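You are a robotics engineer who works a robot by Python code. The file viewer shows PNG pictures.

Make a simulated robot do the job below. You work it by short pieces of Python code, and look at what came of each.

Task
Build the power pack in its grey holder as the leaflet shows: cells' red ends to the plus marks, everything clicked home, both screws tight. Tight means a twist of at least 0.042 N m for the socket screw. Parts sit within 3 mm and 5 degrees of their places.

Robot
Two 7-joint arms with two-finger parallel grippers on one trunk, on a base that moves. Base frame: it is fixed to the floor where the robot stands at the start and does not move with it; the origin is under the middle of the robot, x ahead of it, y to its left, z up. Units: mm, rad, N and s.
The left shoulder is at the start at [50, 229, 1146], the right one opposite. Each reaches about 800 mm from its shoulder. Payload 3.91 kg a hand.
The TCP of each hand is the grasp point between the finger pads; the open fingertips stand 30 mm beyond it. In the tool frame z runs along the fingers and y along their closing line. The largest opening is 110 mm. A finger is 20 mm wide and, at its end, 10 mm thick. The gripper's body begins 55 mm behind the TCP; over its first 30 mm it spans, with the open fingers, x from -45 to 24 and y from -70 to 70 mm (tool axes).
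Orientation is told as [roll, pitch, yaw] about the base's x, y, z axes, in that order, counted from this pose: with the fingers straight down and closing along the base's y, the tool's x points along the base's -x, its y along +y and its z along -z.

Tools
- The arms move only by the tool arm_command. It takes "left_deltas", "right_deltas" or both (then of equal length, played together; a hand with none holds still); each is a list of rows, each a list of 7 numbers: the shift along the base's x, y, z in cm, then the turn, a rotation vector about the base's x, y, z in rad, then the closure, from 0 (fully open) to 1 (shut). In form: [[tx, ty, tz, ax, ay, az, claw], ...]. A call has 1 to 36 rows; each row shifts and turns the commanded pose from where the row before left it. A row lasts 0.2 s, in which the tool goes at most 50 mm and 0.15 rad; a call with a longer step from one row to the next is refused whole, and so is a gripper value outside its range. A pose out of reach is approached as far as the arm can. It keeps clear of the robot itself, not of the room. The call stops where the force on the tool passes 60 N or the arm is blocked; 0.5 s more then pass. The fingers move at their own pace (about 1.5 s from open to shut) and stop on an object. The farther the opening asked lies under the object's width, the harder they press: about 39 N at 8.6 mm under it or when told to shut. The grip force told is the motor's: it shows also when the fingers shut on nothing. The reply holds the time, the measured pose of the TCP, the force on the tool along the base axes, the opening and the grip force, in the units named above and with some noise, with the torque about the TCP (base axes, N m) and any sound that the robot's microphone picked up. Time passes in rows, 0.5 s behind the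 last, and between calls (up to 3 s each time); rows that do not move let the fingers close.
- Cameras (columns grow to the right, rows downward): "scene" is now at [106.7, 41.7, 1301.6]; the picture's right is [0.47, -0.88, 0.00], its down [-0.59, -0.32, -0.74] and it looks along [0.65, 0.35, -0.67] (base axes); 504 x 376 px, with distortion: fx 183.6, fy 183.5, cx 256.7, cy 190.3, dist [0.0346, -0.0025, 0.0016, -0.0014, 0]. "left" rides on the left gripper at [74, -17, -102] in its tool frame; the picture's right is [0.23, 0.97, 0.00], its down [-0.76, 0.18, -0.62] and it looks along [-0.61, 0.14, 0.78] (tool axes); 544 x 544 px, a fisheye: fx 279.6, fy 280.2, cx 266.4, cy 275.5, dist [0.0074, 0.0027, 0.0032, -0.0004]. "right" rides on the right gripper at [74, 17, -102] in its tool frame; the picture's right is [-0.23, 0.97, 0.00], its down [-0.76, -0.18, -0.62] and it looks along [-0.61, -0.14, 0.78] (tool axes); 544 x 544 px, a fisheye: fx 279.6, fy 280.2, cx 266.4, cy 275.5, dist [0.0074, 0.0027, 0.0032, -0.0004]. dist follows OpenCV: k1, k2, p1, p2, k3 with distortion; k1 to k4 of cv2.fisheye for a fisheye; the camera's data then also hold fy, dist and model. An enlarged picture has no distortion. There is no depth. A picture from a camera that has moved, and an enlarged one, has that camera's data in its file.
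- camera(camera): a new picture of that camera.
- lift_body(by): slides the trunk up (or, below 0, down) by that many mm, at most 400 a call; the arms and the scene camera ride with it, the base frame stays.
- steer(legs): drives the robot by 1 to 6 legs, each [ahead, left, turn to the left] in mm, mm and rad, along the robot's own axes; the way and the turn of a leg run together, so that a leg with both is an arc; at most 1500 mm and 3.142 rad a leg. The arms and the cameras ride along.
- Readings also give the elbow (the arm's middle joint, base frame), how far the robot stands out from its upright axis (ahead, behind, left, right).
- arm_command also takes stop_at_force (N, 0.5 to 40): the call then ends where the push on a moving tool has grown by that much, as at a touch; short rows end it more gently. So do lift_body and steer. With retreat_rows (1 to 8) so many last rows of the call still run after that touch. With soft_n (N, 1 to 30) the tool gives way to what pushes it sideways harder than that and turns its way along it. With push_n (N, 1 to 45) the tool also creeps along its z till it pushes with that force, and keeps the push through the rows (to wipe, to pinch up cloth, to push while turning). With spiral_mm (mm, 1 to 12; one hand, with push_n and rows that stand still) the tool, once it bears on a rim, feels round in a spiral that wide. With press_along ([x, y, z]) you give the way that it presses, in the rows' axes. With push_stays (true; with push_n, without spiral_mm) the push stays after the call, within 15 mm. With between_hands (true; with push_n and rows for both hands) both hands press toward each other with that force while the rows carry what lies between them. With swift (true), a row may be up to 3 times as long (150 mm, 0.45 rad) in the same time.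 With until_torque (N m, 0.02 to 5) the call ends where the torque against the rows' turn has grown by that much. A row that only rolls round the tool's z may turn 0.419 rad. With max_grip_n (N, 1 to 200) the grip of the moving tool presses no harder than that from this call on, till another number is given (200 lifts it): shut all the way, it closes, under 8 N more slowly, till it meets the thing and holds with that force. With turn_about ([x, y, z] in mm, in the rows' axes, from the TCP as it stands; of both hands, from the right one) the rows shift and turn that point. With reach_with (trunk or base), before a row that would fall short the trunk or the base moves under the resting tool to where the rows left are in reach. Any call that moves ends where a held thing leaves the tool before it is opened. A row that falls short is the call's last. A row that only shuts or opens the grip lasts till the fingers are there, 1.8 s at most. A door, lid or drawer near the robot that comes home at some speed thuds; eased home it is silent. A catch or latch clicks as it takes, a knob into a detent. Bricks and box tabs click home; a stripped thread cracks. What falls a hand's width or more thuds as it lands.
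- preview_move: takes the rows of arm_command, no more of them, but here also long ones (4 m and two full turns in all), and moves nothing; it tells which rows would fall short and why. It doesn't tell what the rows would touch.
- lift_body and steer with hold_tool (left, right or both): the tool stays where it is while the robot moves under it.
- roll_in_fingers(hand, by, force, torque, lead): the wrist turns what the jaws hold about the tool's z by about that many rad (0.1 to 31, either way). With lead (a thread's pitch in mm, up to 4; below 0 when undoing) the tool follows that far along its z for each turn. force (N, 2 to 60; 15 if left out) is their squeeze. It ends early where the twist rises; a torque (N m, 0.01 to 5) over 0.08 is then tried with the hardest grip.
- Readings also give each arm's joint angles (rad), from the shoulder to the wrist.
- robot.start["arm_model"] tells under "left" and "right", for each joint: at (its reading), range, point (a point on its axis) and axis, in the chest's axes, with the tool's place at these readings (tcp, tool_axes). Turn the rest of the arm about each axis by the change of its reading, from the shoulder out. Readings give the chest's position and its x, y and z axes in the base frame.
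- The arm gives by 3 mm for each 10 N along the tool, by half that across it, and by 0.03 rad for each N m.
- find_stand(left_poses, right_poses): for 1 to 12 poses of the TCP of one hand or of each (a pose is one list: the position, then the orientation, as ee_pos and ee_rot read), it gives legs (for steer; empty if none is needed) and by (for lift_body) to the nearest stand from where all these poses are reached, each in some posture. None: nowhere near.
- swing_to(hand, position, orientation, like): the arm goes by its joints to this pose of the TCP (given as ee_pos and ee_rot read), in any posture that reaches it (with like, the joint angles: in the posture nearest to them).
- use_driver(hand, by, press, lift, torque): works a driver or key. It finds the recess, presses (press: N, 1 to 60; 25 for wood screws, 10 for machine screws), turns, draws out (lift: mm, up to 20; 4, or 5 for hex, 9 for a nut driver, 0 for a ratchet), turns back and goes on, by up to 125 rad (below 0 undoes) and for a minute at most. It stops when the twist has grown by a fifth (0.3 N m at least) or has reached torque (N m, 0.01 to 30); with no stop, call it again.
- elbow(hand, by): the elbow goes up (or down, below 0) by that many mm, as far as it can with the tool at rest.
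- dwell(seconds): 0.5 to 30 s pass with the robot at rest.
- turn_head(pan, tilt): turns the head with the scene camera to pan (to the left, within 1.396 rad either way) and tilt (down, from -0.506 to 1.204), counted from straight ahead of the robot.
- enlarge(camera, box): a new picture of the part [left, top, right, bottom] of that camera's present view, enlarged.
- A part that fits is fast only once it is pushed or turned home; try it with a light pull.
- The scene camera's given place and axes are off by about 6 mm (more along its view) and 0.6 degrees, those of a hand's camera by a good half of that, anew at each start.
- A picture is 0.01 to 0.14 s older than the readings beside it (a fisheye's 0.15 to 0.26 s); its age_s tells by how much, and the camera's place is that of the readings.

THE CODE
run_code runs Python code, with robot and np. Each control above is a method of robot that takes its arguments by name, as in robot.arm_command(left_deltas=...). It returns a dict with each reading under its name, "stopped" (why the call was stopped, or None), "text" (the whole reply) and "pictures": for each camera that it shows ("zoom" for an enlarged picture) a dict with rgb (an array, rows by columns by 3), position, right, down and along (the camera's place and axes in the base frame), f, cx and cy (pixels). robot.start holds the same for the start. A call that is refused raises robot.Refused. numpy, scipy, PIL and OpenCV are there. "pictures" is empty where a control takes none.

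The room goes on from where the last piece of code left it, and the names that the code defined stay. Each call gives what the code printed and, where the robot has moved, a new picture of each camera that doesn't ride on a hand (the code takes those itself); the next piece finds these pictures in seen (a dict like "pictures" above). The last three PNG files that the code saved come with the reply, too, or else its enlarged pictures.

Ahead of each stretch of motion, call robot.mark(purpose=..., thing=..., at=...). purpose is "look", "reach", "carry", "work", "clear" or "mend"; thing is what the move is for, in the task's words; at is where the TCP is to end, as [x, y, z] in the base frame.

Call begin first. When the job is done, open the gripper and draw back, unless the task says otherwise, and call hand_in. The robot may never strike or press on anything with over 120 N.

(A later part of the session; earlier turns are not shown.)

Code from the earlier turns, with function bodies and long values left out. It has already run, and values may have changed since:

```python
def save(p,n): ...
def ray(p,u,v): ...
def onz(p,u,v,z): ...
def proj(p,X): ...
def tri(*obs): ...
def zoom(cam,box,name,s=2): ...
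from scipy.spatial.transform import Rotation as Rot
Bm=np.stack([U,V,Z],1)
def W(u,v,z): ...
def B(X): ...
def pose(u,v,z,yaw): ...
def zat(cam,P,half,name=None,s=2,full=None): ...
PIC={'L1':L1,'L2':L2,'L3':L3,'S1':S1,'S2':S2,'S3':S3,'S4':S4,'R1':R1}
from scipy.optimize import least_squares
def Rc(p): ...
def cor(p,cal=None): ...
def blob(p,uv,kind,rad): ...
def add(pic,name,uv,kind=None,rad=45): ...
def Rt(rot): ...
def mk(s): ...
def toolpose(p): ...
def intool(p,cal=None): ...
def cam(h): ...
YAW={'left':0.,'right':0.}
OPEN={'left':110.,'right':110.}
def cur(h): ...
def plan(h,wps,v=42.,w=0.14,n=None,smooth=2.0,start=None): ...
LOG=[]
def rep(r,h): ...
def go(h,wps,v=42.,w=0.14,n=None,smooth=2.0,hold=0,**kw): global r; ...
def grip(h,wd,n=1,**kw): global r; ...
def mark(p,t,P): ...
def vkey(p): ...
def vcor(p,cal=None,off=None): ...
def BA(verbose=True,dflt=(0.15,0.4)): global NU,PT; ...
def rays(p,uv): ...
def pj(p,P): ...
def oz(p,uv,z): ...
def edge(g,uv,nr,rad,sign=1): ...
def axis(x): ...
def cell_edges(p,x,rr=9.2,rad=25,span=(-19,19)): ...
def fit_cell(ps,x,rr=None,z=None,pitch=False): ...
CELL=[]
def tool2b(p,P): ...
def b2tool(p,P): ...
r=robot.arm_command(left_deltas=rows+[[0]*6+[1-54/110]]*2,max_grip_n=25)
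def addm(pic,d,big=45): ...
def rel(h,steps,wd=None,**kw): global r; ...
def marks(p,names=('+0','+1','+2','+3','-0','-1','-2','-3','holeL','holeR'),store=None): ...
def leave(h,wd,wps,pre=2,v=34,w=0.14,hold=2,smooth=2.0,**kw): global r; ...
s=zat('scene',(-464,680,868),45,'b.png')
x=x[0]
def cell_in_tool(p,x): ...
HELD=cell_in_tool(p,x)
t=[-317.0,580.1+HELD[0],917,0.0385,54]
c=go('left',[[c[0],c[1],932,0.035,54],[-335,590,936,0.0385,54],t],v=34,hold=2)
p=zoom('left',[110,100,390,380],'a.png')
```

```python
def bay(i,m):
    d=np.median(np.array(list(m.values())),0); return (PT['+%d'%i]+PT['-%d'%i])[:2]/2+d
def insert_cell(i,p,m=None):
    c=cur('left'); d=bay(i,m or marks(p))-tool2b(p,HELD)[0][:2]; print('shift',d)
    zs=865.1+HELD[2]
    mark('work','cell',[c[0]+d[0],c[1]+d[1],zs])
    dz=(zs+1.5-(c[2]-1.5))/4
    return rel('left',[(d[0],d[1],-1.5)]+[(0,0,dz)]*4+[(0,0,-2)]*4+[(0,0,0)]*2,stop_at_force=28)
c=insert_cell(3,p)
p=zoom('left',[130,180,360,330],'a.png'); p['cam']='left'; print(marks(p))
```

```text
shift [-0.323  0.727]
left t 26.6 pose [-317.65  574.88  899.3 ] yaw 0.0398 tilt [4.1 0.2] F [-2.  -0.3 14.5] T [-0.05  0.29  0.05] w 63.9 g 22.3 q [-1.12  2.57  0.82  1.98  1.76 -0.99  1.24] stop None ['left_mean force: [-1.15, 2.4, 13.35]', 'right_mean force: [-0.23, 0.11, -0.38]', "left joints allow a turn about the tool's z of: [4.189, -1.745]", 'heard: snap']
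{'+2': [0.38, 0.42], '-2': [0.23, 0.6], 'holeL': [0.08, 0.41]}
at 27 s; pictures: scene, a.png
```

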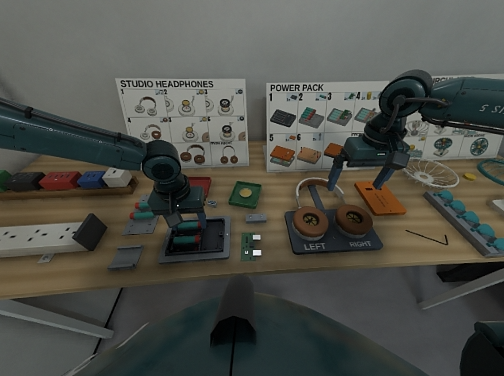

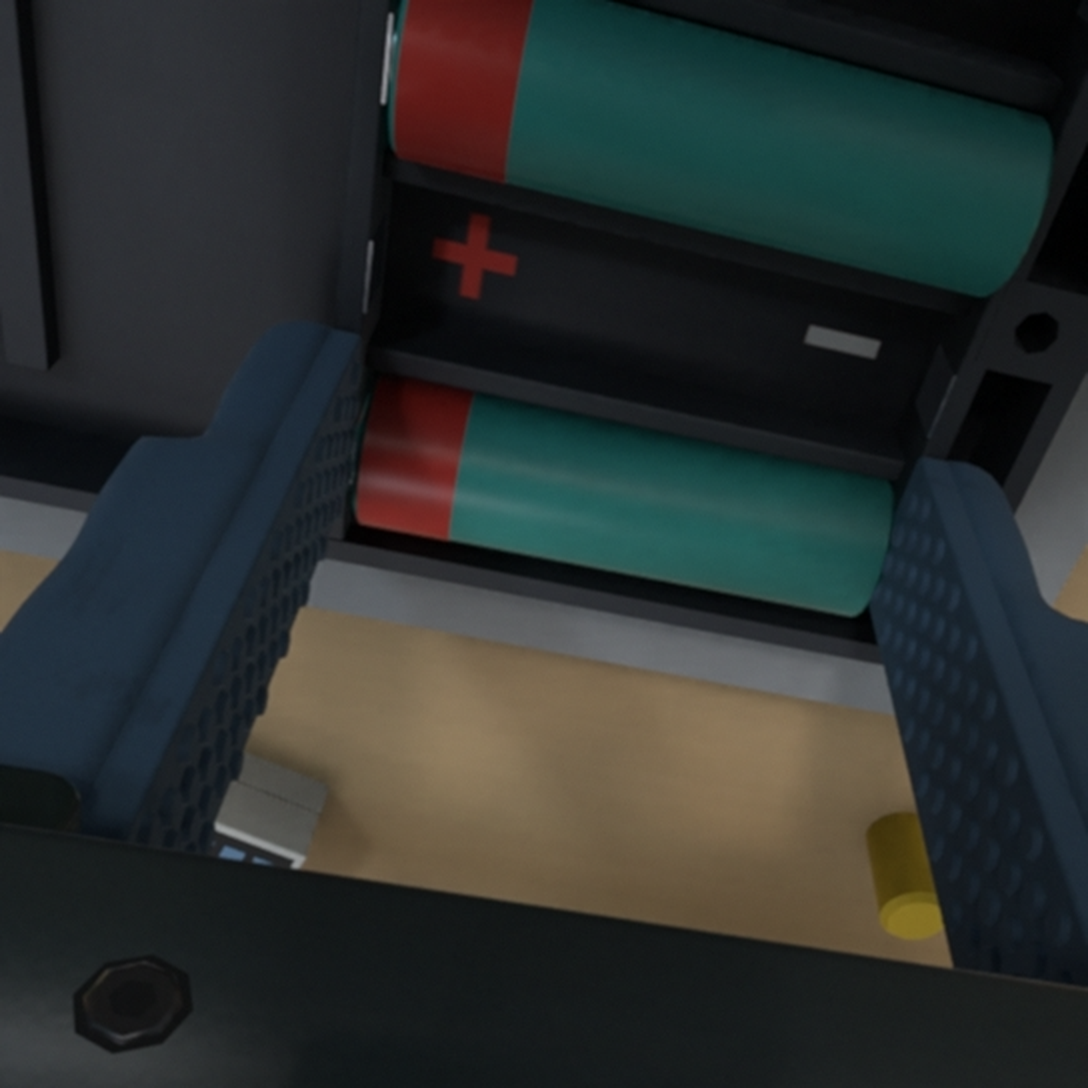

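```python
def pull_release(thing,wd,up=6.8):
    c=cur('left'); mark('work',thing,c)
    rel('left',[(0,0,up/2),(0,0,up/2),(0,0,0),(0,0,0)])
    f=r['left_mean force'][2]
    mark('clear',thing,c); return grip('left',wd),f
c,f=pull_release('cell',78)
t=[-463.4,661.0,895.6,0.039,78]
mark('reach','cell',t)
c=go('left',[[c[0],c[1],930,0.039,78],[-450,654,934,0.039,78],[t[0],t[1],922,0.039,78],t],v=36,smooth=1.5,hold=2)
p=zoom('left',[130,180,360,330],'a.png'); p['cam']='left'
print(fit_cell([vcor(p)],CELL[2],z=862.2))
rows,_=plan('left',[[c[0],c[1],935,0.039,54],[-330,570,945,0.0385-np.pi+.2,54],[-316.5,558,917,0.0385-np.pi,54]],v=34,w=0.147)
print(len(rows),robot.preview_move(left_deltas=rows)['text'])
```

```text
left t 27.5 pose [-318.22  575.03  898.91] yaw 0.0410 tilt [ 3.2 -1.5] F [ 0.8  1.1 -1.4] T [0.06 0.07 0.04] w 63.9 g 23.1 q [-1.11  2.56  0.82  1.99  1.76 -0.99  1.24] stop None ['left_mean force: [1.55, 0.66, -1.09]', 'right_mean force: [0.28, 0.19, -0.21]', "left joints allow a turn about the tool's z of: [4.189, -1.745]"]
left t 28.3 pose [-317.42  573.3   899.47] yaw 0.0406 tilt [-1.7 -0.4] F [-0.6  0.  -0.5] T [0.03 0.01 0.02] w 77.9 g 0.2 q [-1.11  2.56  0.82  1.99  1.77 -0.99  1.24] stop None ['left_mean force: [0.8, 0.36, -0.37]', 'right_mean force: [0.01, 0.31, 0.08]', "left joints allow a turn about the tool's z of: [4.189, -1.745]"]
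left t 30.4 pose [-463.55  661.06  895.37] yaw 0.0403 tilt [-4.5 -0. ] F [0.1 0.3 0.1] T [-0.01  0.03  0.03] w 77.9 g 0.0 q [-1.14  2.36  0.74  1.6   1.9  -1.07  0.64] stop None ['left_mean force: [0.32, -0.22, -0.05]', 'right_mean force: [0.2, 0.01, -0.02]', "left joints allow a turn about the tool's z of: [3.665, -2.443]"]
(array([-463.4  ,  659.6  ,  862.2  ,    0.035,    0.   ]), np.float64(8.975), 0.053)
25 every row is in reach
at 30 s; pictures: scene, a.png
```

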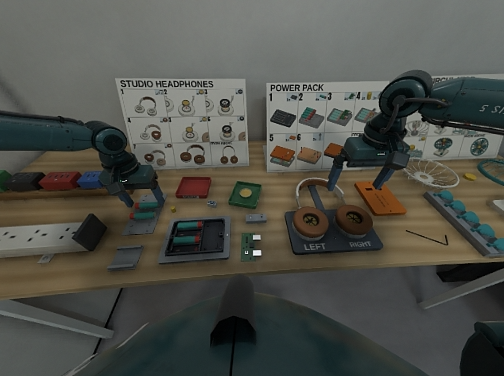

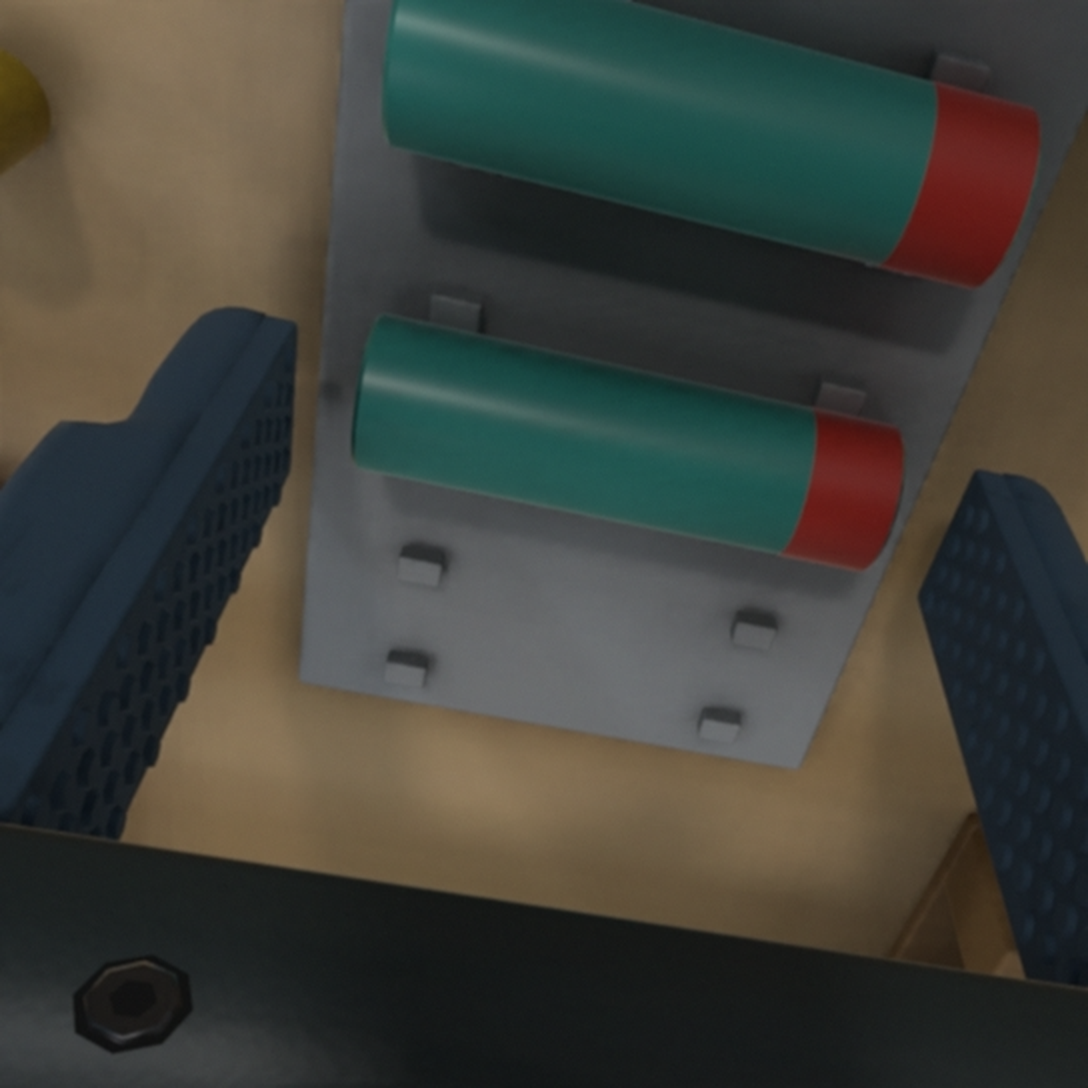

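```python
print(cur('right').round(4).tolist())
q=zat('right',(-290,548,865),62)
for k in(PIC['R2board'],q):
    print(k['cx'],k['cy'],k['f'],[(np.array(blob(k,pj(cor(k),PT[n])[0],'hole',26))-[k['cx'],k['cy']])/k['f']*1000 for n in('bhN','bhF')],[oz(cor(k),blob(k,pj(cor(k),PT[n])[0],'hole',26),851)[0] for n in('bhN','bhF')])
s=zat('scene',(-293,545,865),65,'a.png')
for k in(PIC['S2shell'],PIC['S3cells'],s): print(B(k['position']),k['along'])
print(marks(s),marks(PIC['S2shell']))
print([(l[2]-l[1][:3]).round(1).tolist() for l in LOG if l[0]=='left'])
print([((B(np.array(l[3]))[:2]-l[1][5:])*1e3).round(1).tolist() for l in LOG if l[0]=='left'])
s=zat('scene',(-464,655,868),40,'b.png')
```

```text
[110.186, 609.5859, 1004.1321, 0.0315, 110.0, -0.0029, 0.0036]
-355.9 1444.1 673.4 [array([ 1826.299, -1751.663]), array([ 1469.35 , -1039.234])] [array([-173.945,  485.08 ,  851.   ]), array([-172.559,  555.283,  851.   ])]
Traceback (most recent call last):
  File "code33", line 5, in <module>
    print(k['cx'],k['cy'],k['f'],[(np.array(blob(k,pj(cor(k),PT[n])[0],'hole',26))-[k['cx'],k['cy']])/k['f']*1000 for n in('bhN','bhF')],[oz(cor(k),blob(k,pj(cor(k),PT[n])[0],'hole',26),851)[0] for n in('bhN','bhF')])
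                                   ~~~~~~~~~~~~~~~~~~~~~~~~~~~~~~~~~~~~~~~~~~~~~~~^~~~~~~~~~~~~~~~~~
TypeError: unsupported operand type(s) for -: 'NoneType' and 'float'
at 30 s; pictures: 174_zoom.png
```

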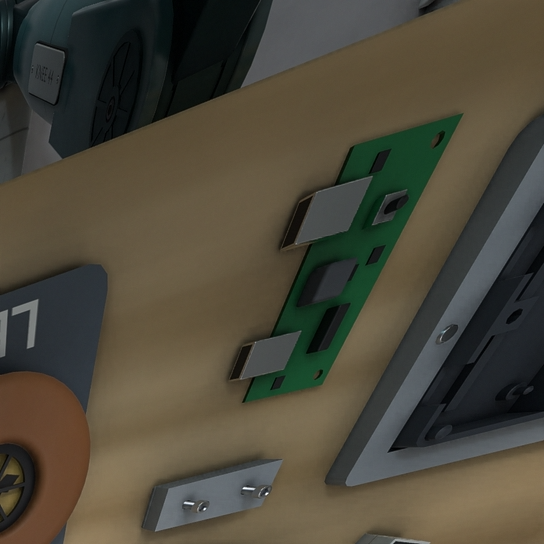

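```python
for k,uvs in((PIC['R2board'],[(876,264),(634,745)]),(q,[(876,278),(636,748)])):
    bs=[blob(k,uv,'hole',26) for uv in uvs]
    print(k['cx'],k['cy'],k['f'],bs,oz(cor(k),bs,851))
s=zat('scene',(-293,545,865),65,'a.png')
for k in(PIC['S2shell'],PIC['S3cells'],s): print(B(k['position']),k['along'].tolist())
print(marks(s),marks(PIC['S2shell']))
print([(l[2]-l[1][:3]).round(1).tolist() for l in LOG if l[0]=='left'])
def tl(rot):
    M=Bm.T@Rot.from_euler('xyz',rot).as_matrix()@Bm; return np.array([-M[1,2],M[0,2]])
print([((tl(l[3])-l[1][5:])*1e3).round(1).tolist() for l in LOG if l[0]=='left'])
s=zat('scene',(-464,655,868),40,'b.png')
```

```text
-355.9 1444.1 673.4 [(np.float64(873.89), np.float64(264.5)), (np.float64(633.58), np.float64(744.26))] [[-173.934  485.074  851.   ]
 [-172.562  555.28   851.   ]]
-342.5 1430.7 667.0 [(np.float64(873.25), np.float64(279.81)), (np.float64(634.8), np.float64(748.55))] [[-173.996  483.707  851.   ]
 [-172.599  553.771  851.   ]]
[-154.267  283.28  1296.1  ] [0.6556, 0.2393, -0.7162]
[-154.175  283.241 1296.6  ] [0.6556, 0.2393, -0.7162]
[-154.267  283.28  1295.6  ] [0.6556, 0.2392, -0.7162]
{'+0': [0.82, -0.81], '+2': [0.74, -0.84], '-0': [0.73, -0.8], '-2': [0.73, -0.88], 'holeL': [0.82, -0.96], 'holeR': [0.72, -0.83]} {'+0': [0.29, -0.37], '+1': [0.26, -0.39], '+2': [0.27, -0.37], '+3': [0.28, -0.35], '-0': [0.15, -0.27], '-1': [0.25, -0.31], '-2': [0.24, -0.35], '-3': [0.29, -0.31], 'holeL': [0.3, -0.39], 'holeR': [0.27, -0.39]}
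[[0.6, -0.6, 1.0], [0.6, -0.6, 0.8], [-0.4, 0.8, -0.3], [-0.3, 0.6, -0.1], [1.7, -0.1, 1.5], [1.5, 1.4, -1.0], [0.2, 0.0, 1.6], [-0.1, 0.5, 1.8], [1.4, 0.6, 0.8], [1.4, -0.9, 0.8], [1.4, -1.0, 0.8], [0.5, -0.9, 0.1], [2.2, -0.6, -0.4], [1.8, -1.6, 2.5], [1.1, -0.2, 1.9], [1.2, 1.1, 2.1]]
[[2.2, 0.2], [1.9, 0.5], [-0.3, 0.6], [-0.9, -1.6], [3.0, -0.6], [-0.5, -2.7], [-0.2, 0.5], [-1.0, 0.3], [-1.9, 1.8], [-1.0, -0.2], [-1.3, -0.1], [1.5, -0.8], [0.9, 1.0], [-2.3, 2.5], [0.7, 0.3], [1.5, -0.1]]
at 30 s; pictures: a.png, b.png
```

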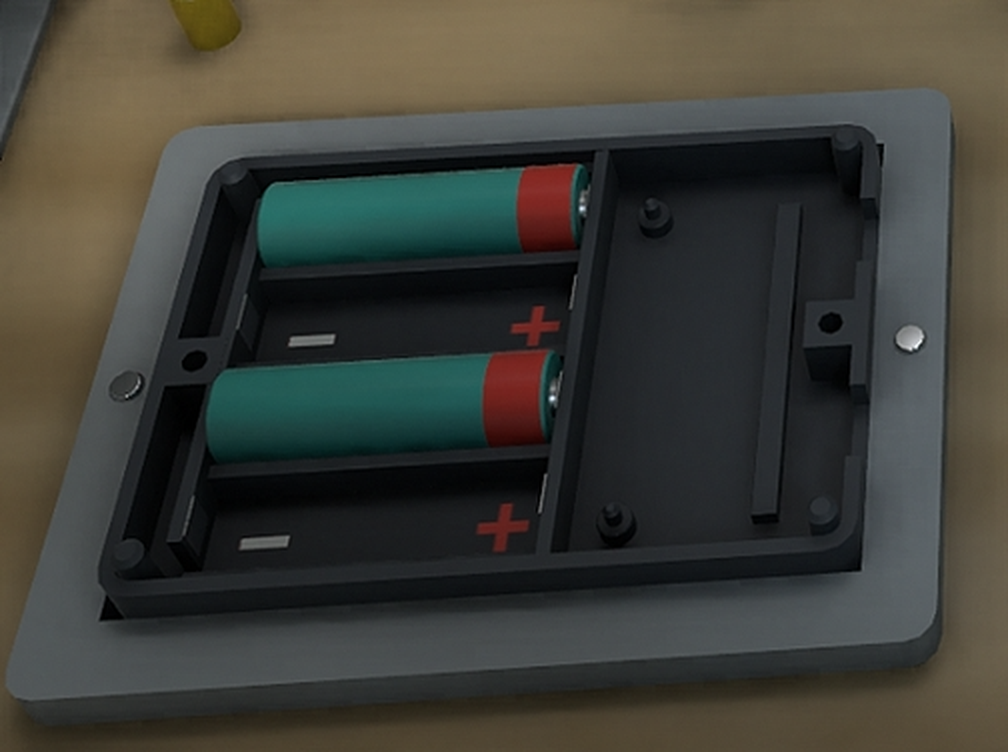

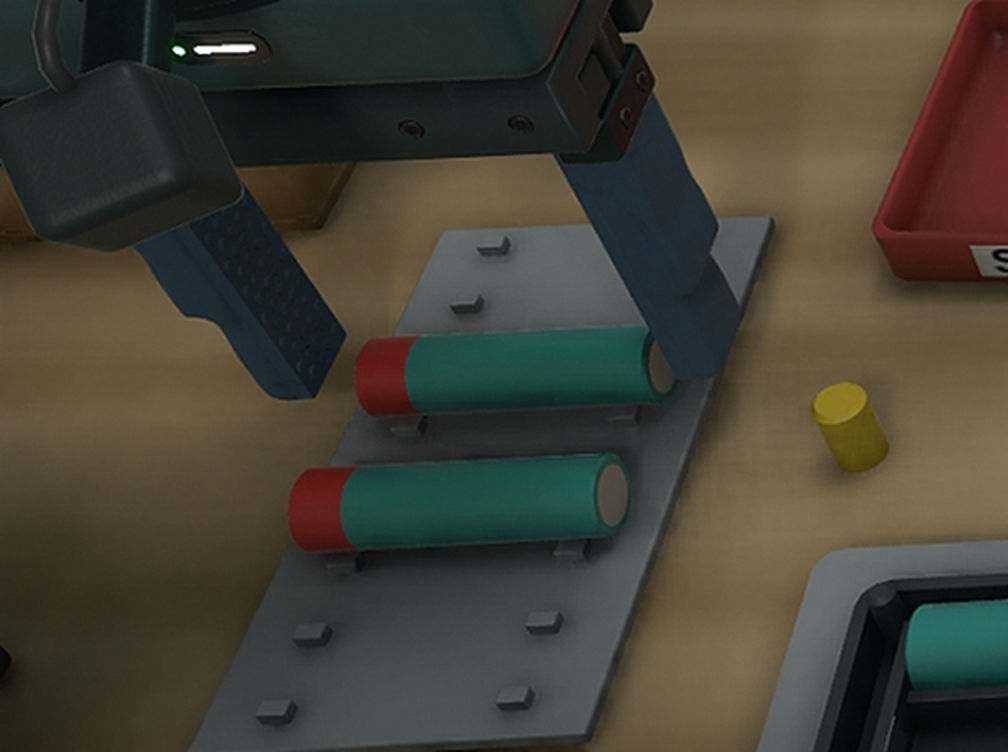

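```python
mark('reach','cell',c)
c=grip('left',54,max_grip_n=25)
p=zoom('left',[130,180,360,330],None); p['cam']='left'
x=fit_cell([cor(p)],CELL[2],z=c[2]-33.9); print(x); x=x[0]
HELD=cell_in_tool(p,x); print(HELD)
t=[-316.6,557.6-HELD[0],917,0.0385-np.pi,54]
mark('carry','cell',[t[0],t[1],899])
c=go('left',[[c[0],c[1],935,0.039,54],[-325,564,942,0.0385-np.pi+.1,54],t],v=34,w=0.147,hold=2)
p=zoom('left',[110,100,390,380],'a.png'); p['cam']='left'; PIC['L7']=p
print(marks(p),tool2b(p,HELD))
```

```text
left t 31.6 pose [-463.56  661.13  895.52] yaw 0.0402 tilt [-3.9  0.2] F [-0.5 -0.3 -0.6] T [-0.01  0.    0.01] w 64.1 g 22.3 q [-1.14  2.36  0.74  1.6   1.9  -1.07  0.64] stop None ['left_mean force: [0.16, 0.05, 0.11]', 'right_mean force: [0.1, 0.17, 0.09]', "left joints allow a turn about the tool's z of: [3.665, -2.443]"]
(array([-463.4  ,  660.102,  861.618,    0.039,   -0.   ]), np.float64(9.078), 0.078)
[ 0.898  0.    33.904]
left t 37.2 pose [-314.84  558.4   915.39] yaw -3.1004 tilt [-0.2  1.1] F [-0.1  0.1 -0.2] T [-0.01 -0.04  0.  ] w 64.0 g 22.7 q [-1.12  2.5   0.9   2.06  1.74 -1.08 -1.85] stop None ['left_mean force: [0.35, -0.09, -0.36]', 'right_mean force: [0.27, -0.1, 0.33]', "left joints allow a turn about the tool's z of: [1.047, -4.887]"]
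{'+0': [0.4, 1.83], '-0': [0.94, 2.29], '-2': [0.66, 1.86]} [[-314.916  559.289  881.491]]
at 37 s; pictures: scene, a.png
```

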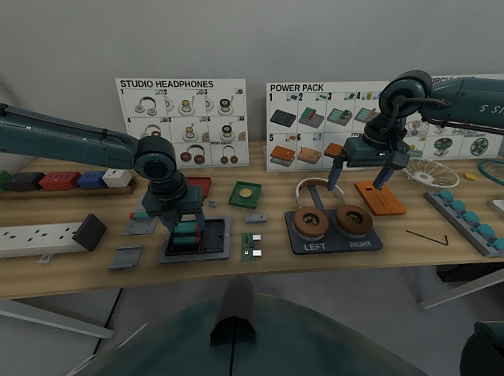

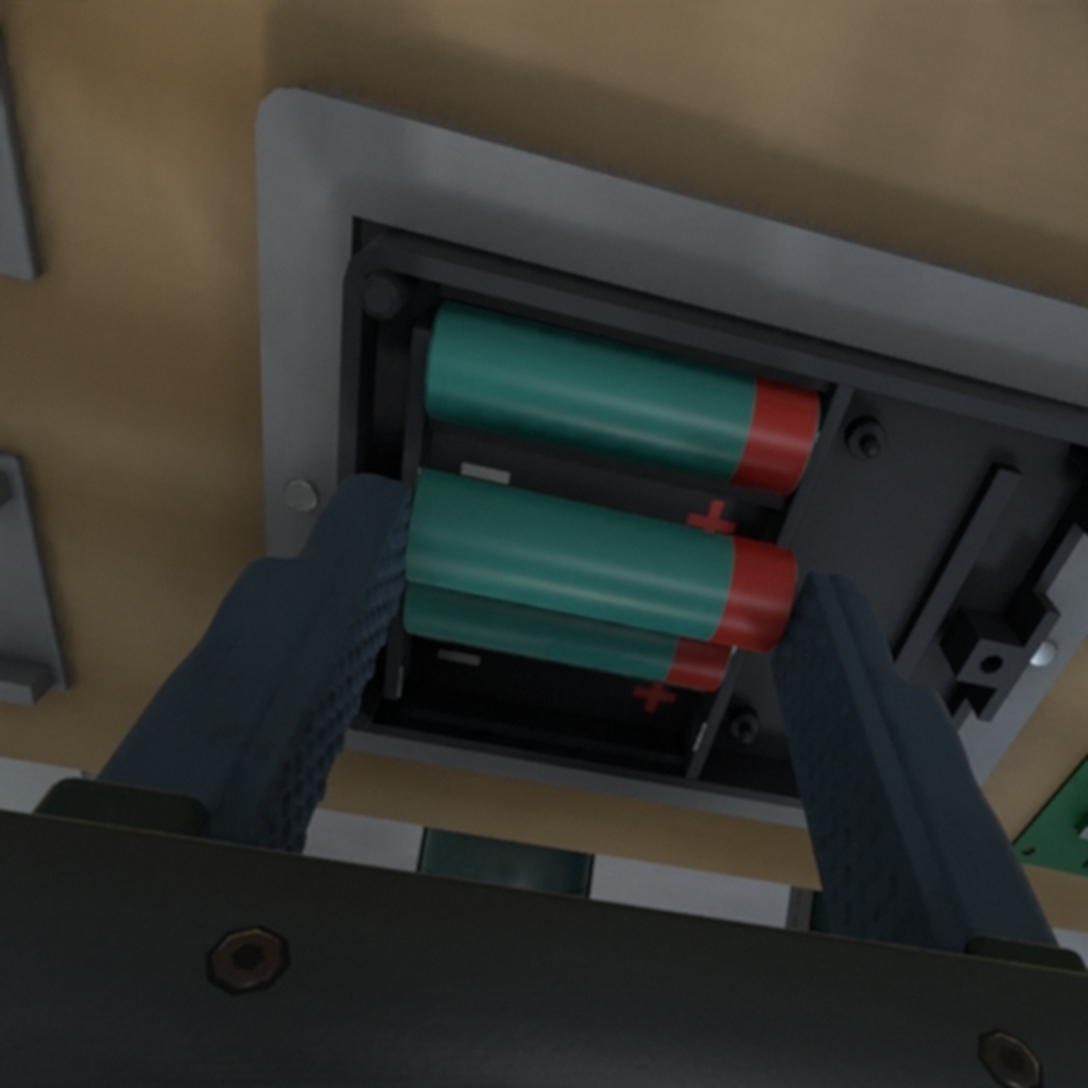

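```python
def pnp(obs,model=None,ctr=None,yaw=True,zsig=1.0):
    """obs: list of (picture, name, uv). shift (and yaw) of the model as this camera sees it"""
    model=model or PT
    ctr=np.mean([model[n] for _,n,_ in obs],0) if ctr is None else np.array(ctr,float)
    qs=[(cor(p),model[n],np.array(uv,float)) for p,n,uv in obs]
    def T(x,P): return Rot.from_rotvec([0,0,x[3]*1e-3]).apply(np.array(P)-ctr)+ctr+x[:3]
    def res(x): return np.r_[np.concatenate([pj(q,T(x,P))[0]-uv for q,P,uv in qs]),x[2]/zsig,x[3]/(50 if yaw else .1)]
    s=least_squares(res,np.zeros(4),loss='soft_l1',f_scale=1.0)
    print('pnp',s.x.round(2),'+-',np.sqrt(np.diag(np.linalg.inv(s.jac.T@s.jac))).round(2),{n:e.round(1).tolist() for (_,n,_),e in zip(obs,s.fun[:-2].reshape(-1,2))})
    return s.x,(lambda P:T(s.x,P))
def auto(p,names,off=(0,0,0)):
    q=cor(p); out=[]
    for n in names:
        uv=pj(q,PT[n]+off)[0]; sc=np.linalg.norm(pj(q,PT[n]+off+[1,0,0])[0]-uv)
        b=blob(p,uv,{'+':'red','-':'white','h':'dark'}[n[0]],sc*(7.5 if n[0]!='h' else 3.8))
        if b is None: print('miss',n)
        else: out.append((p,n,b))
    return out
x,T=pnp(auto(p,['+0','-0','-2','holeR'],(0.7,2,0))+[(p,'+2',(712,521)),(p,'postFL',(380,295)),(p,'cp0',(700,737))])
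print(T((PT['+2']+PT['-2'])/2),tool2b(p,HELD))
```

```text
pnp [ 0.52  1.85 -0.33  0.5 ] +- [0.1  0.18 0.33 1.91] {'+0': [0.6, -0.8], '-0': [-2.0, 0.4], '-2': [-0.4, -0.8], 'holeR': [2.2, 0.2], '+2': [-0.5, 1.1], 'postFL': [0.5, 0.5], 'cp0': [-0.3, -1.2]}
[-316.56   559.756  856.461] [[-314.916  559.289  881.491]]
at 37 s; pictures: none, as the robot has not moved
```

```python
def insert_cell(i,p,T):
    c=cur('left'); b=T((PT['+%d'%i]+PT['-%d'%i])/2); d=b-tool2b(p,HELD)[0]; d[2]+=8.4; print('shift',d)
    mark('work','cell',c[:3]+d)
    dz=(d[2]+1.5+2)/3
    return rel('left',[(d[0],d[1],-.5),(0,0,-1.5)]+[(0,0,dz)]*3+[(0,0,-2)]*4+[(0,0,0)]*2,stop_at_force=28)
c=insert_cell(2,p,T)
p=zoom('left',[130,180,360,330],'a.png'); p['cam']='left'
```

```text
shift [ -1.644   0.467 -16.63 ]
left t 39.5 pose [-316.91  556.17  899.86] yaw -3.1021 tilt [0.1 1.4] F [-2.7 -0.3 11.4] T [-0.15 -0.01 -0.01] w 64.0 g 23.2 q [-1.15  2.52  0.88  2.05  1.7  -1.04 -1.84] stop None ['left_mean force: [-2.11, 1.46, 12.03]', 'right_mean force: [-0.13, 0.01, 0.25]', "left joints allow a turn about the tool's z of: [1.047, -4.712]", 'heard: snap']
at 40 s; pictures: scene, a.png
```

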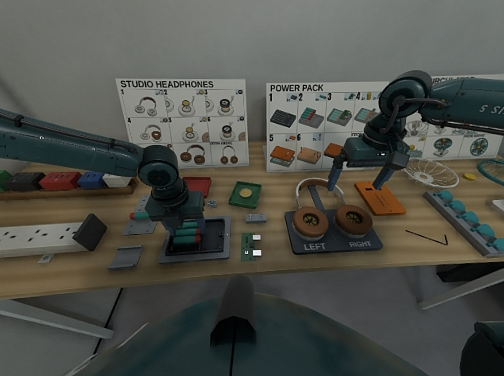

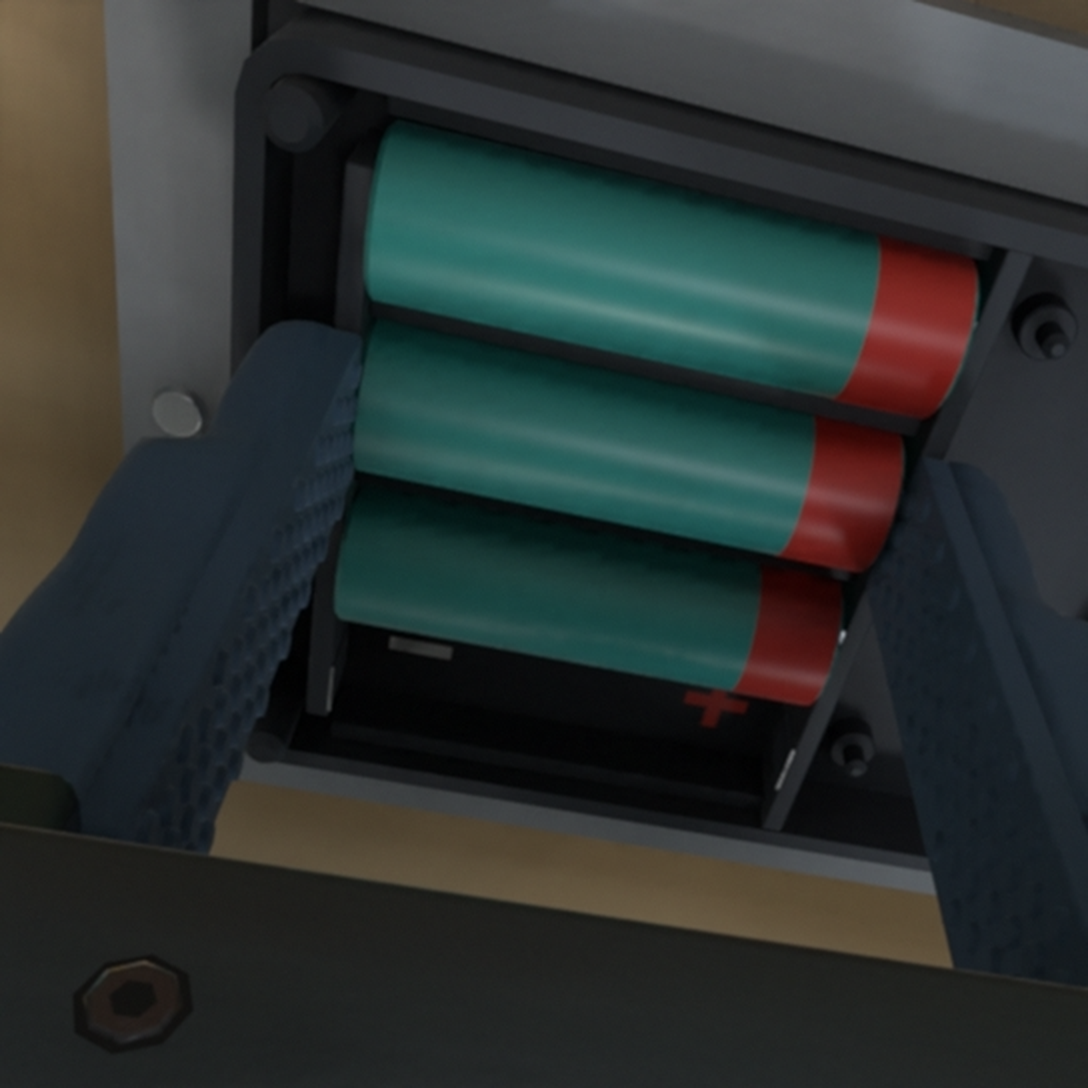

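```python
c,f=pull_release('cell',78,up=6.0)
t=[-462.0,616.8,895.8,0.039-np.pi,78]
mark('reach','cell',t)
c=go('left',[[c[0],c[1],930,t[3],78],[-450,612,934,t[3],78],[t[0],t[1],922,t[3],78],t],v=36,smooth=1.5,hold=2)
p=zoom('left',[130,180,360,330],'a.png'); p['cam']='left'
print(fit_cell([cor(p)],CELL[1],z=c[2]-33.9))
s=zat('scene',(-464,620,868),40,'b.png')
PIC['L8cap']=zat('left',(-384.8,644.5,860),25,'c.png')
```

```text
left t 40.5 pose [-318.2   557.43  899.37] yaw -3.0994 tilt [-1.1  0.2] F [ 0.3 -0.2 -2.2] T [0.   0.   0.01] w 64.0 g 22.8 q [-1.15  2.51  0.88  2.05  1.7  -1.04 -1.84] stop None ['left_mean force: [-0.06, -0.39, -1.7]', 'right_mean force: [0.12, 0.1, -0.58]', "left joints allow a turn about the tool's z of: [1.047, -4.712]"]
left t 41.1 pose [-316.91  556.32  899.61] yaw -3.1002 tilt [-1.7  0.8] F [-0.3  0.5 -0.5] T [-0.   -0.01  0.03] w 77.9 g 0.1 q [-1.15  2.52  0.88  2.05  1.7  -1.04 -1.84] stop None ['left_mean force: [-0.27, -0.01, -1.16]', 'right_mean force: [-0.09, -0.01, 0.06]', "left joints allow a turn about the tool's z of: [1.047, -4.712]"]
left t 43.2 pose [-462.11  617.26  894.12] yaw -3.1083 tilt [-0.  -1.1] F [-0.7  0.7  0.1] T [ 0.01  0.02 -0.01] w 77.9 g 0.0 q [-1.03  2.29  0.63  1.8   1.84 -1.01 -2.41] stop None ['left_mean force: [-0.01, 0.17, -0.5]', 'right_mean force: [-0.13, 0.04, 0.47]', "left joints allow a turn about the tool's z of: [0.524, -5.585]"]
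(array([-462.2  ,  621.461,  860.223,    0.039,    0.   ]), np.float64(9.206), 0.056)
at 43 s; pictures: scene, a.png, b.png, c.png
```

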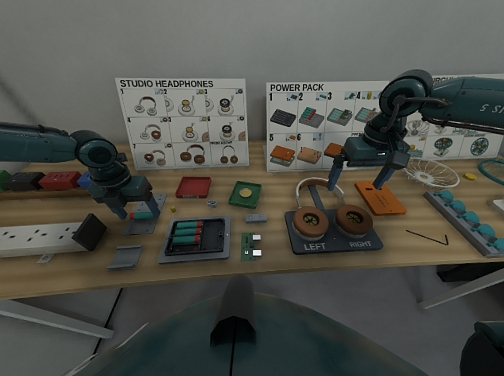

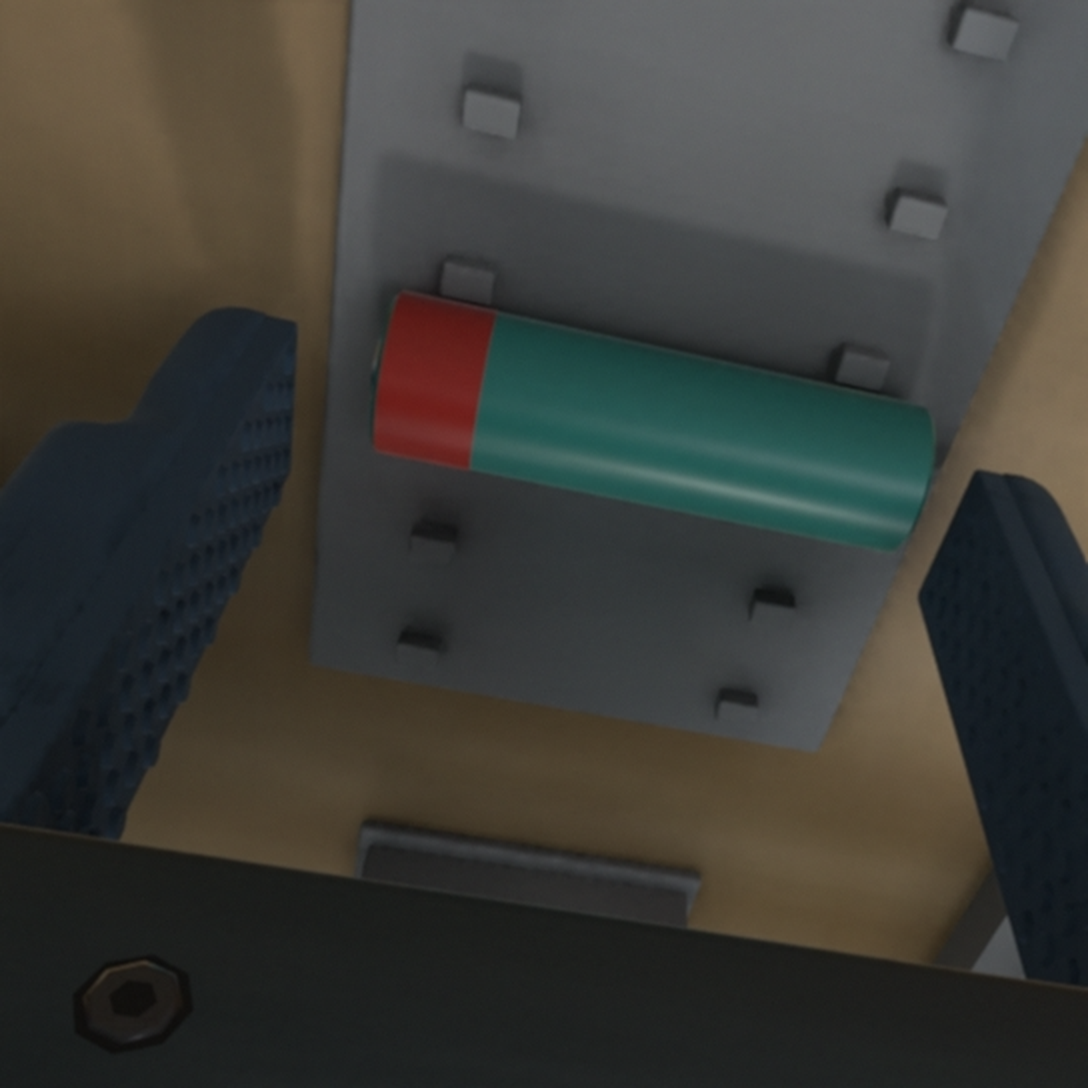

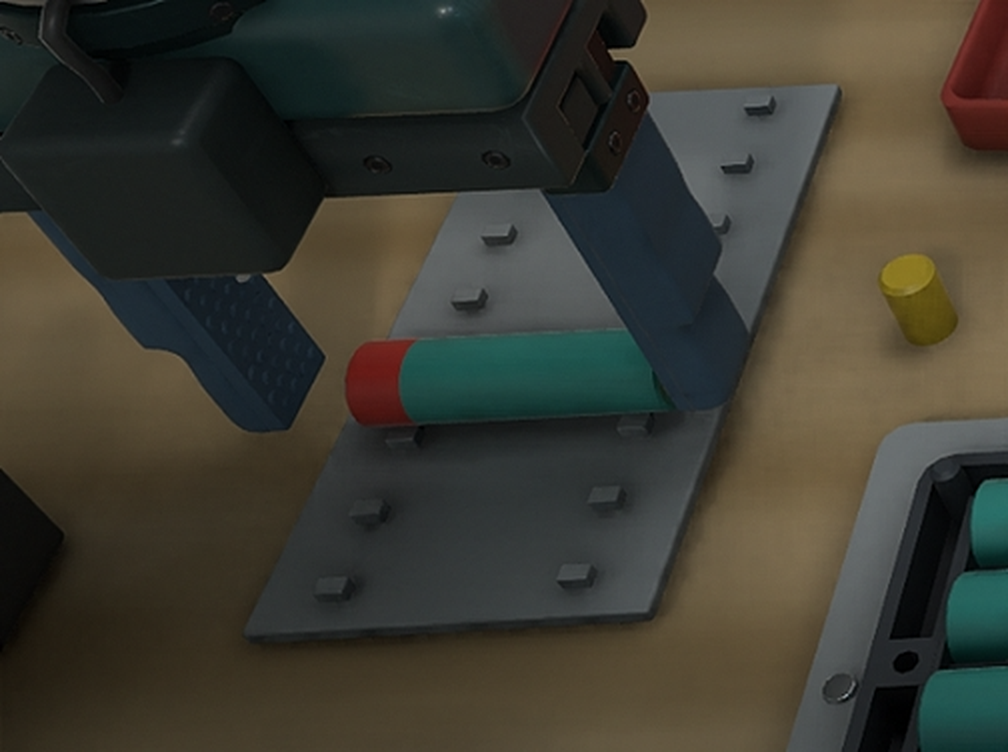

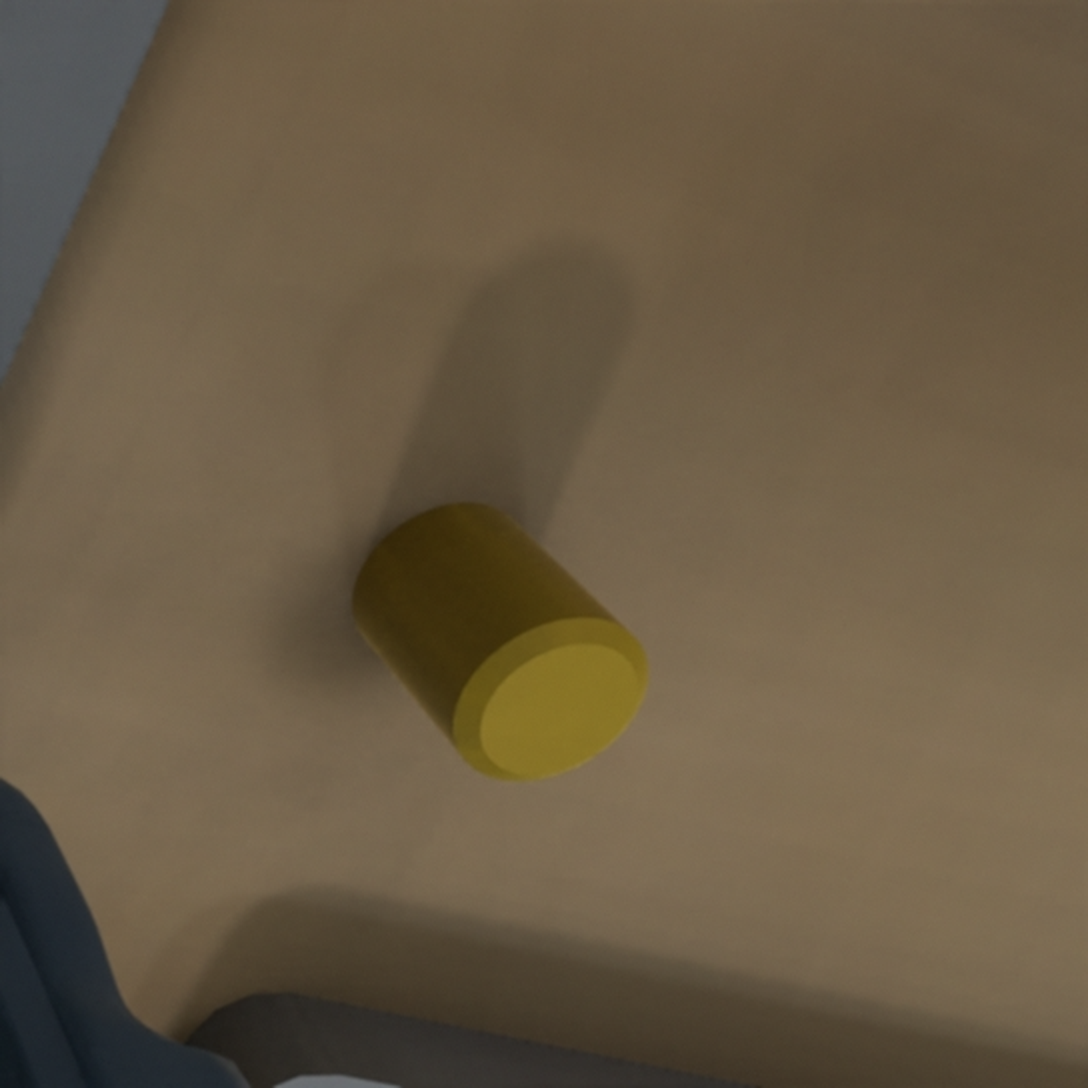

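```python
def tz(p,uv,z):
    q=intool(p); return np.array([onz(q,*a,z) for a in np.atleast_2d(uv)])
for nm,uv in(('first',[(446,303),(833,390)]),('third',[(456,310),(842,398)]),('second',[(437,358),(818,440)]),('now',[(468,281),(863,367)])):
    P=tz(p,uv,40.5); print(nm,P.round(1).tolist(),np.linalg.norm(P[1]-P[0]))
print(tz(p,[(374,450),(897,549)],30),tz(p,[(362,476),(872,577)],30))
```

```text
first [[11.1, -25.4, 40.5], [11.0, 23.0, 40.5]] 48.35611698121079
third [[10.6, -24.1, 40.5], [10.2, 24.4, 40.5]] 48.53365053345044
second [[3.9, -25.6, 40.5], [3.9, 23.3, 40.5]] 48.93407760730138
now [[14.4, -23.2, 40.5], [14.8, 25.6, 40.5]] 48.77528014680876
[[ -4.38  -30.614  30.   ]
 [ -3.326  35.02   30.   ]] [[ -8.299 -31.726  30.   ]
 [ -8.153  33.408  30.   ]]
at 43 s; pictures: none, as the robot has not moved
```

```python
mark('reach','cell',c[:3]+[1.2,-1.7,.6])
rows=[[*(W(1.2,-1.7,.6)/10),0,0,0,1-76/110],[0]*6+[1-54/110]]
r=robot.arm_command(left_deltas=[[float(a) for a in x] for x in rows],max_grip_n=25); OPEN['left']=54; c=rep(r,'left')
p=zoom('left',[130,180,360,330],None); p['cam']='left'
x=fit_cell([cor(p)],CELL[1],z=c[2]-33.7); print(x); x=x[0]
HELD=cell_in_tool(p,x); print(HELD)
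t=[-315.2,513.0+HELD[0],918,0.0385,54]
mark('carry','cell',[t[0],t[1],899])
c=go('left',[[c[0],c[1],935,c[3],54],[-323,526,942,0.0385-.1,54],t],v=34,w=0.147,hold=2)
p=zoom('left',[110,100,390,380],'a.png'); p['cam']='left'; PIC['L9']=p
print(marks(p),tool2b(p,HELD))
```

```text
left t 44.1 pose [-462.49  616.56  895.15] yaw -3.1094 tilt [-0.8  0.5] F [ 0.4  0.  -0.4] T [-0.02  0.01  0.01] w 63.9 g 16.5 q [-1.03  2.29  0.63  1.8   1.84 -1.01 -2.4 ] stop None ["left joints allow a turn about the tool's z of: [0.524, -5.585]"]
(array([-462.2  ,  622.496,  861.453,    0.035,   -0.   ]), np.float64(9.182), 0.051)
[ 5.951  0.    33.695]
left t 49.8 pose [-313.67  518.83  918.64] yaw 0.0367 tilt [-2.2  0.1] F [-0.3  0.3 -0.8] T [ 0.01 -0.03  0.03] w 64.0 g 23.0 q [-0.98  2.55  0.77  2.2   1.75 -0.95  1.39] stop None ['left_mean force: [-0.22, 0.02, -0.55]', 'right_mean force: [0.25, -0.37, 0.2]', "left joints allow a turn about the tool's z of: [4.363, -1.571]"]
{'-0': [0.47, 0.22], 'holeL': [0.24, 0.19], 'holeR': [0.65, 0.67]} [[-313.458  512.805  884.956]]
at 50 s; pictures: scene, a.png
```

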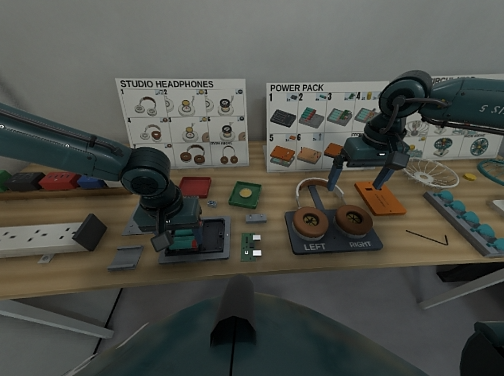

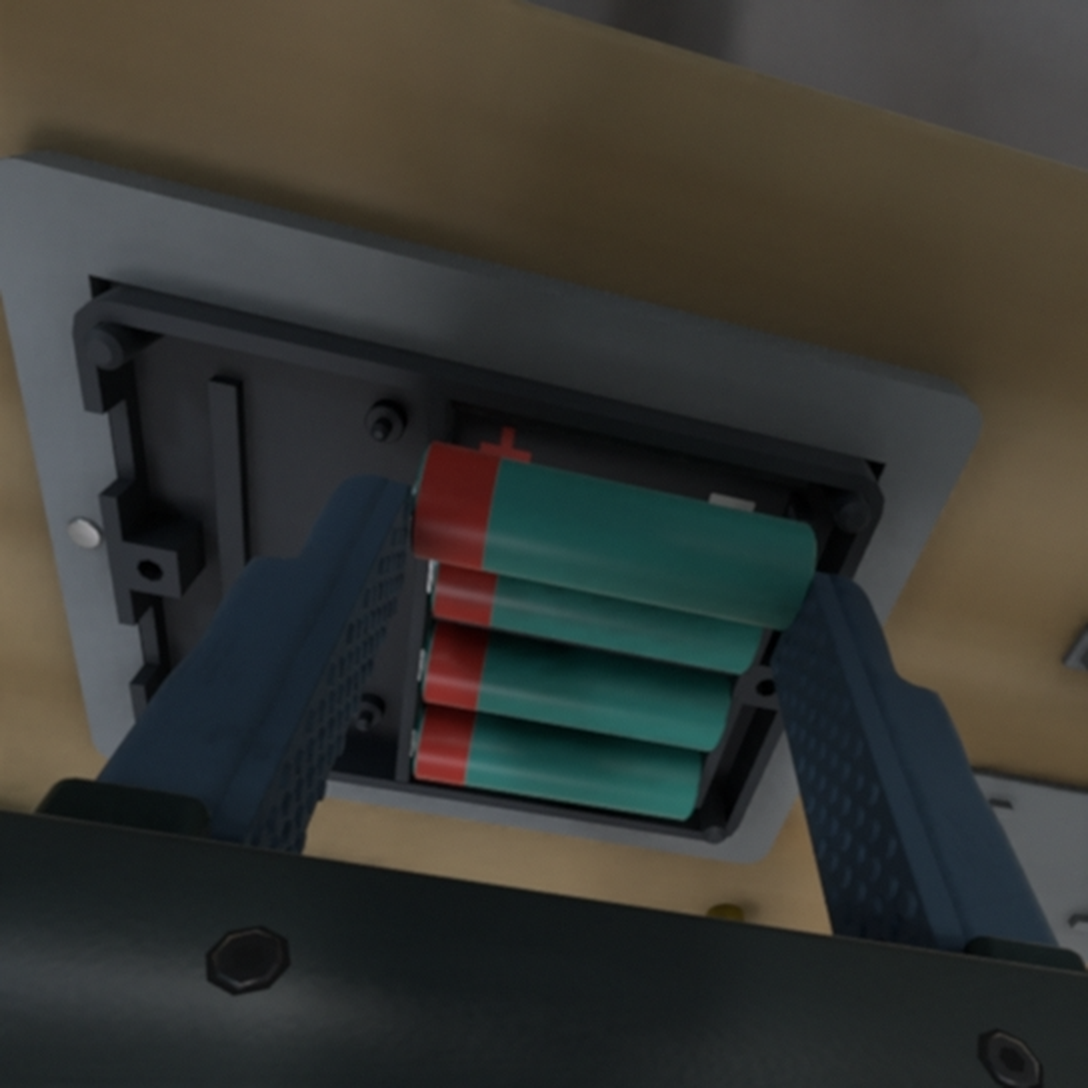

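```python
x,T=pnp(auto(p,['holeR'],(0.5,.5,0))+[(p,'holeL',(767,687)),(p,'-0',(732,503.5)),(p,'+0',(505,453)),(p,'postNR',(100,351)),(p,'pinN',(378,433)),(p,'postFL',(715,834))])
if np.abs(x[:3]).max()<2.5:
    c=insert_cell(0,p,T)
    p=zoom('left',[110,100,390,380],'a.png'); p['cam']='left'
```

```text
pnp [ 0.31 -0.04  0.68  4.24] +- [0.09 0.14 0.23 1.78] {'holeR': [0.5, 0.3], 'holeL': [0.3, 0.3], '-0': [-0.8, -1.6], '+0': [0.1, -0.5], 'postNR': [-0.2, 0.1], 'pinN': [0.8, 0.0], 'postFL': [-1.1, 0.8]}
shift [ -1.474   0.459 -19.057]
left t 52.2 pose [-314.88  519.03  899.  ] yaw 0.0358 tilt [0.6 2.6] F [-6.2 -2.2 17.2] T [-0.   -0.01 -0.06] w 64.5 g 24.4 q [-1.04  2.56  0.76  2.19  1.68 -0.93  1.42] stop None ['left_mean force: [-3.54, 5.49, 16.34]', 'right_mean force: [0.39, 0.08, -0.01]', "left joints allow a turn about the tool's z of: [4.363, -1.571]"]
at 52 s; pictures: scene, a.png
```

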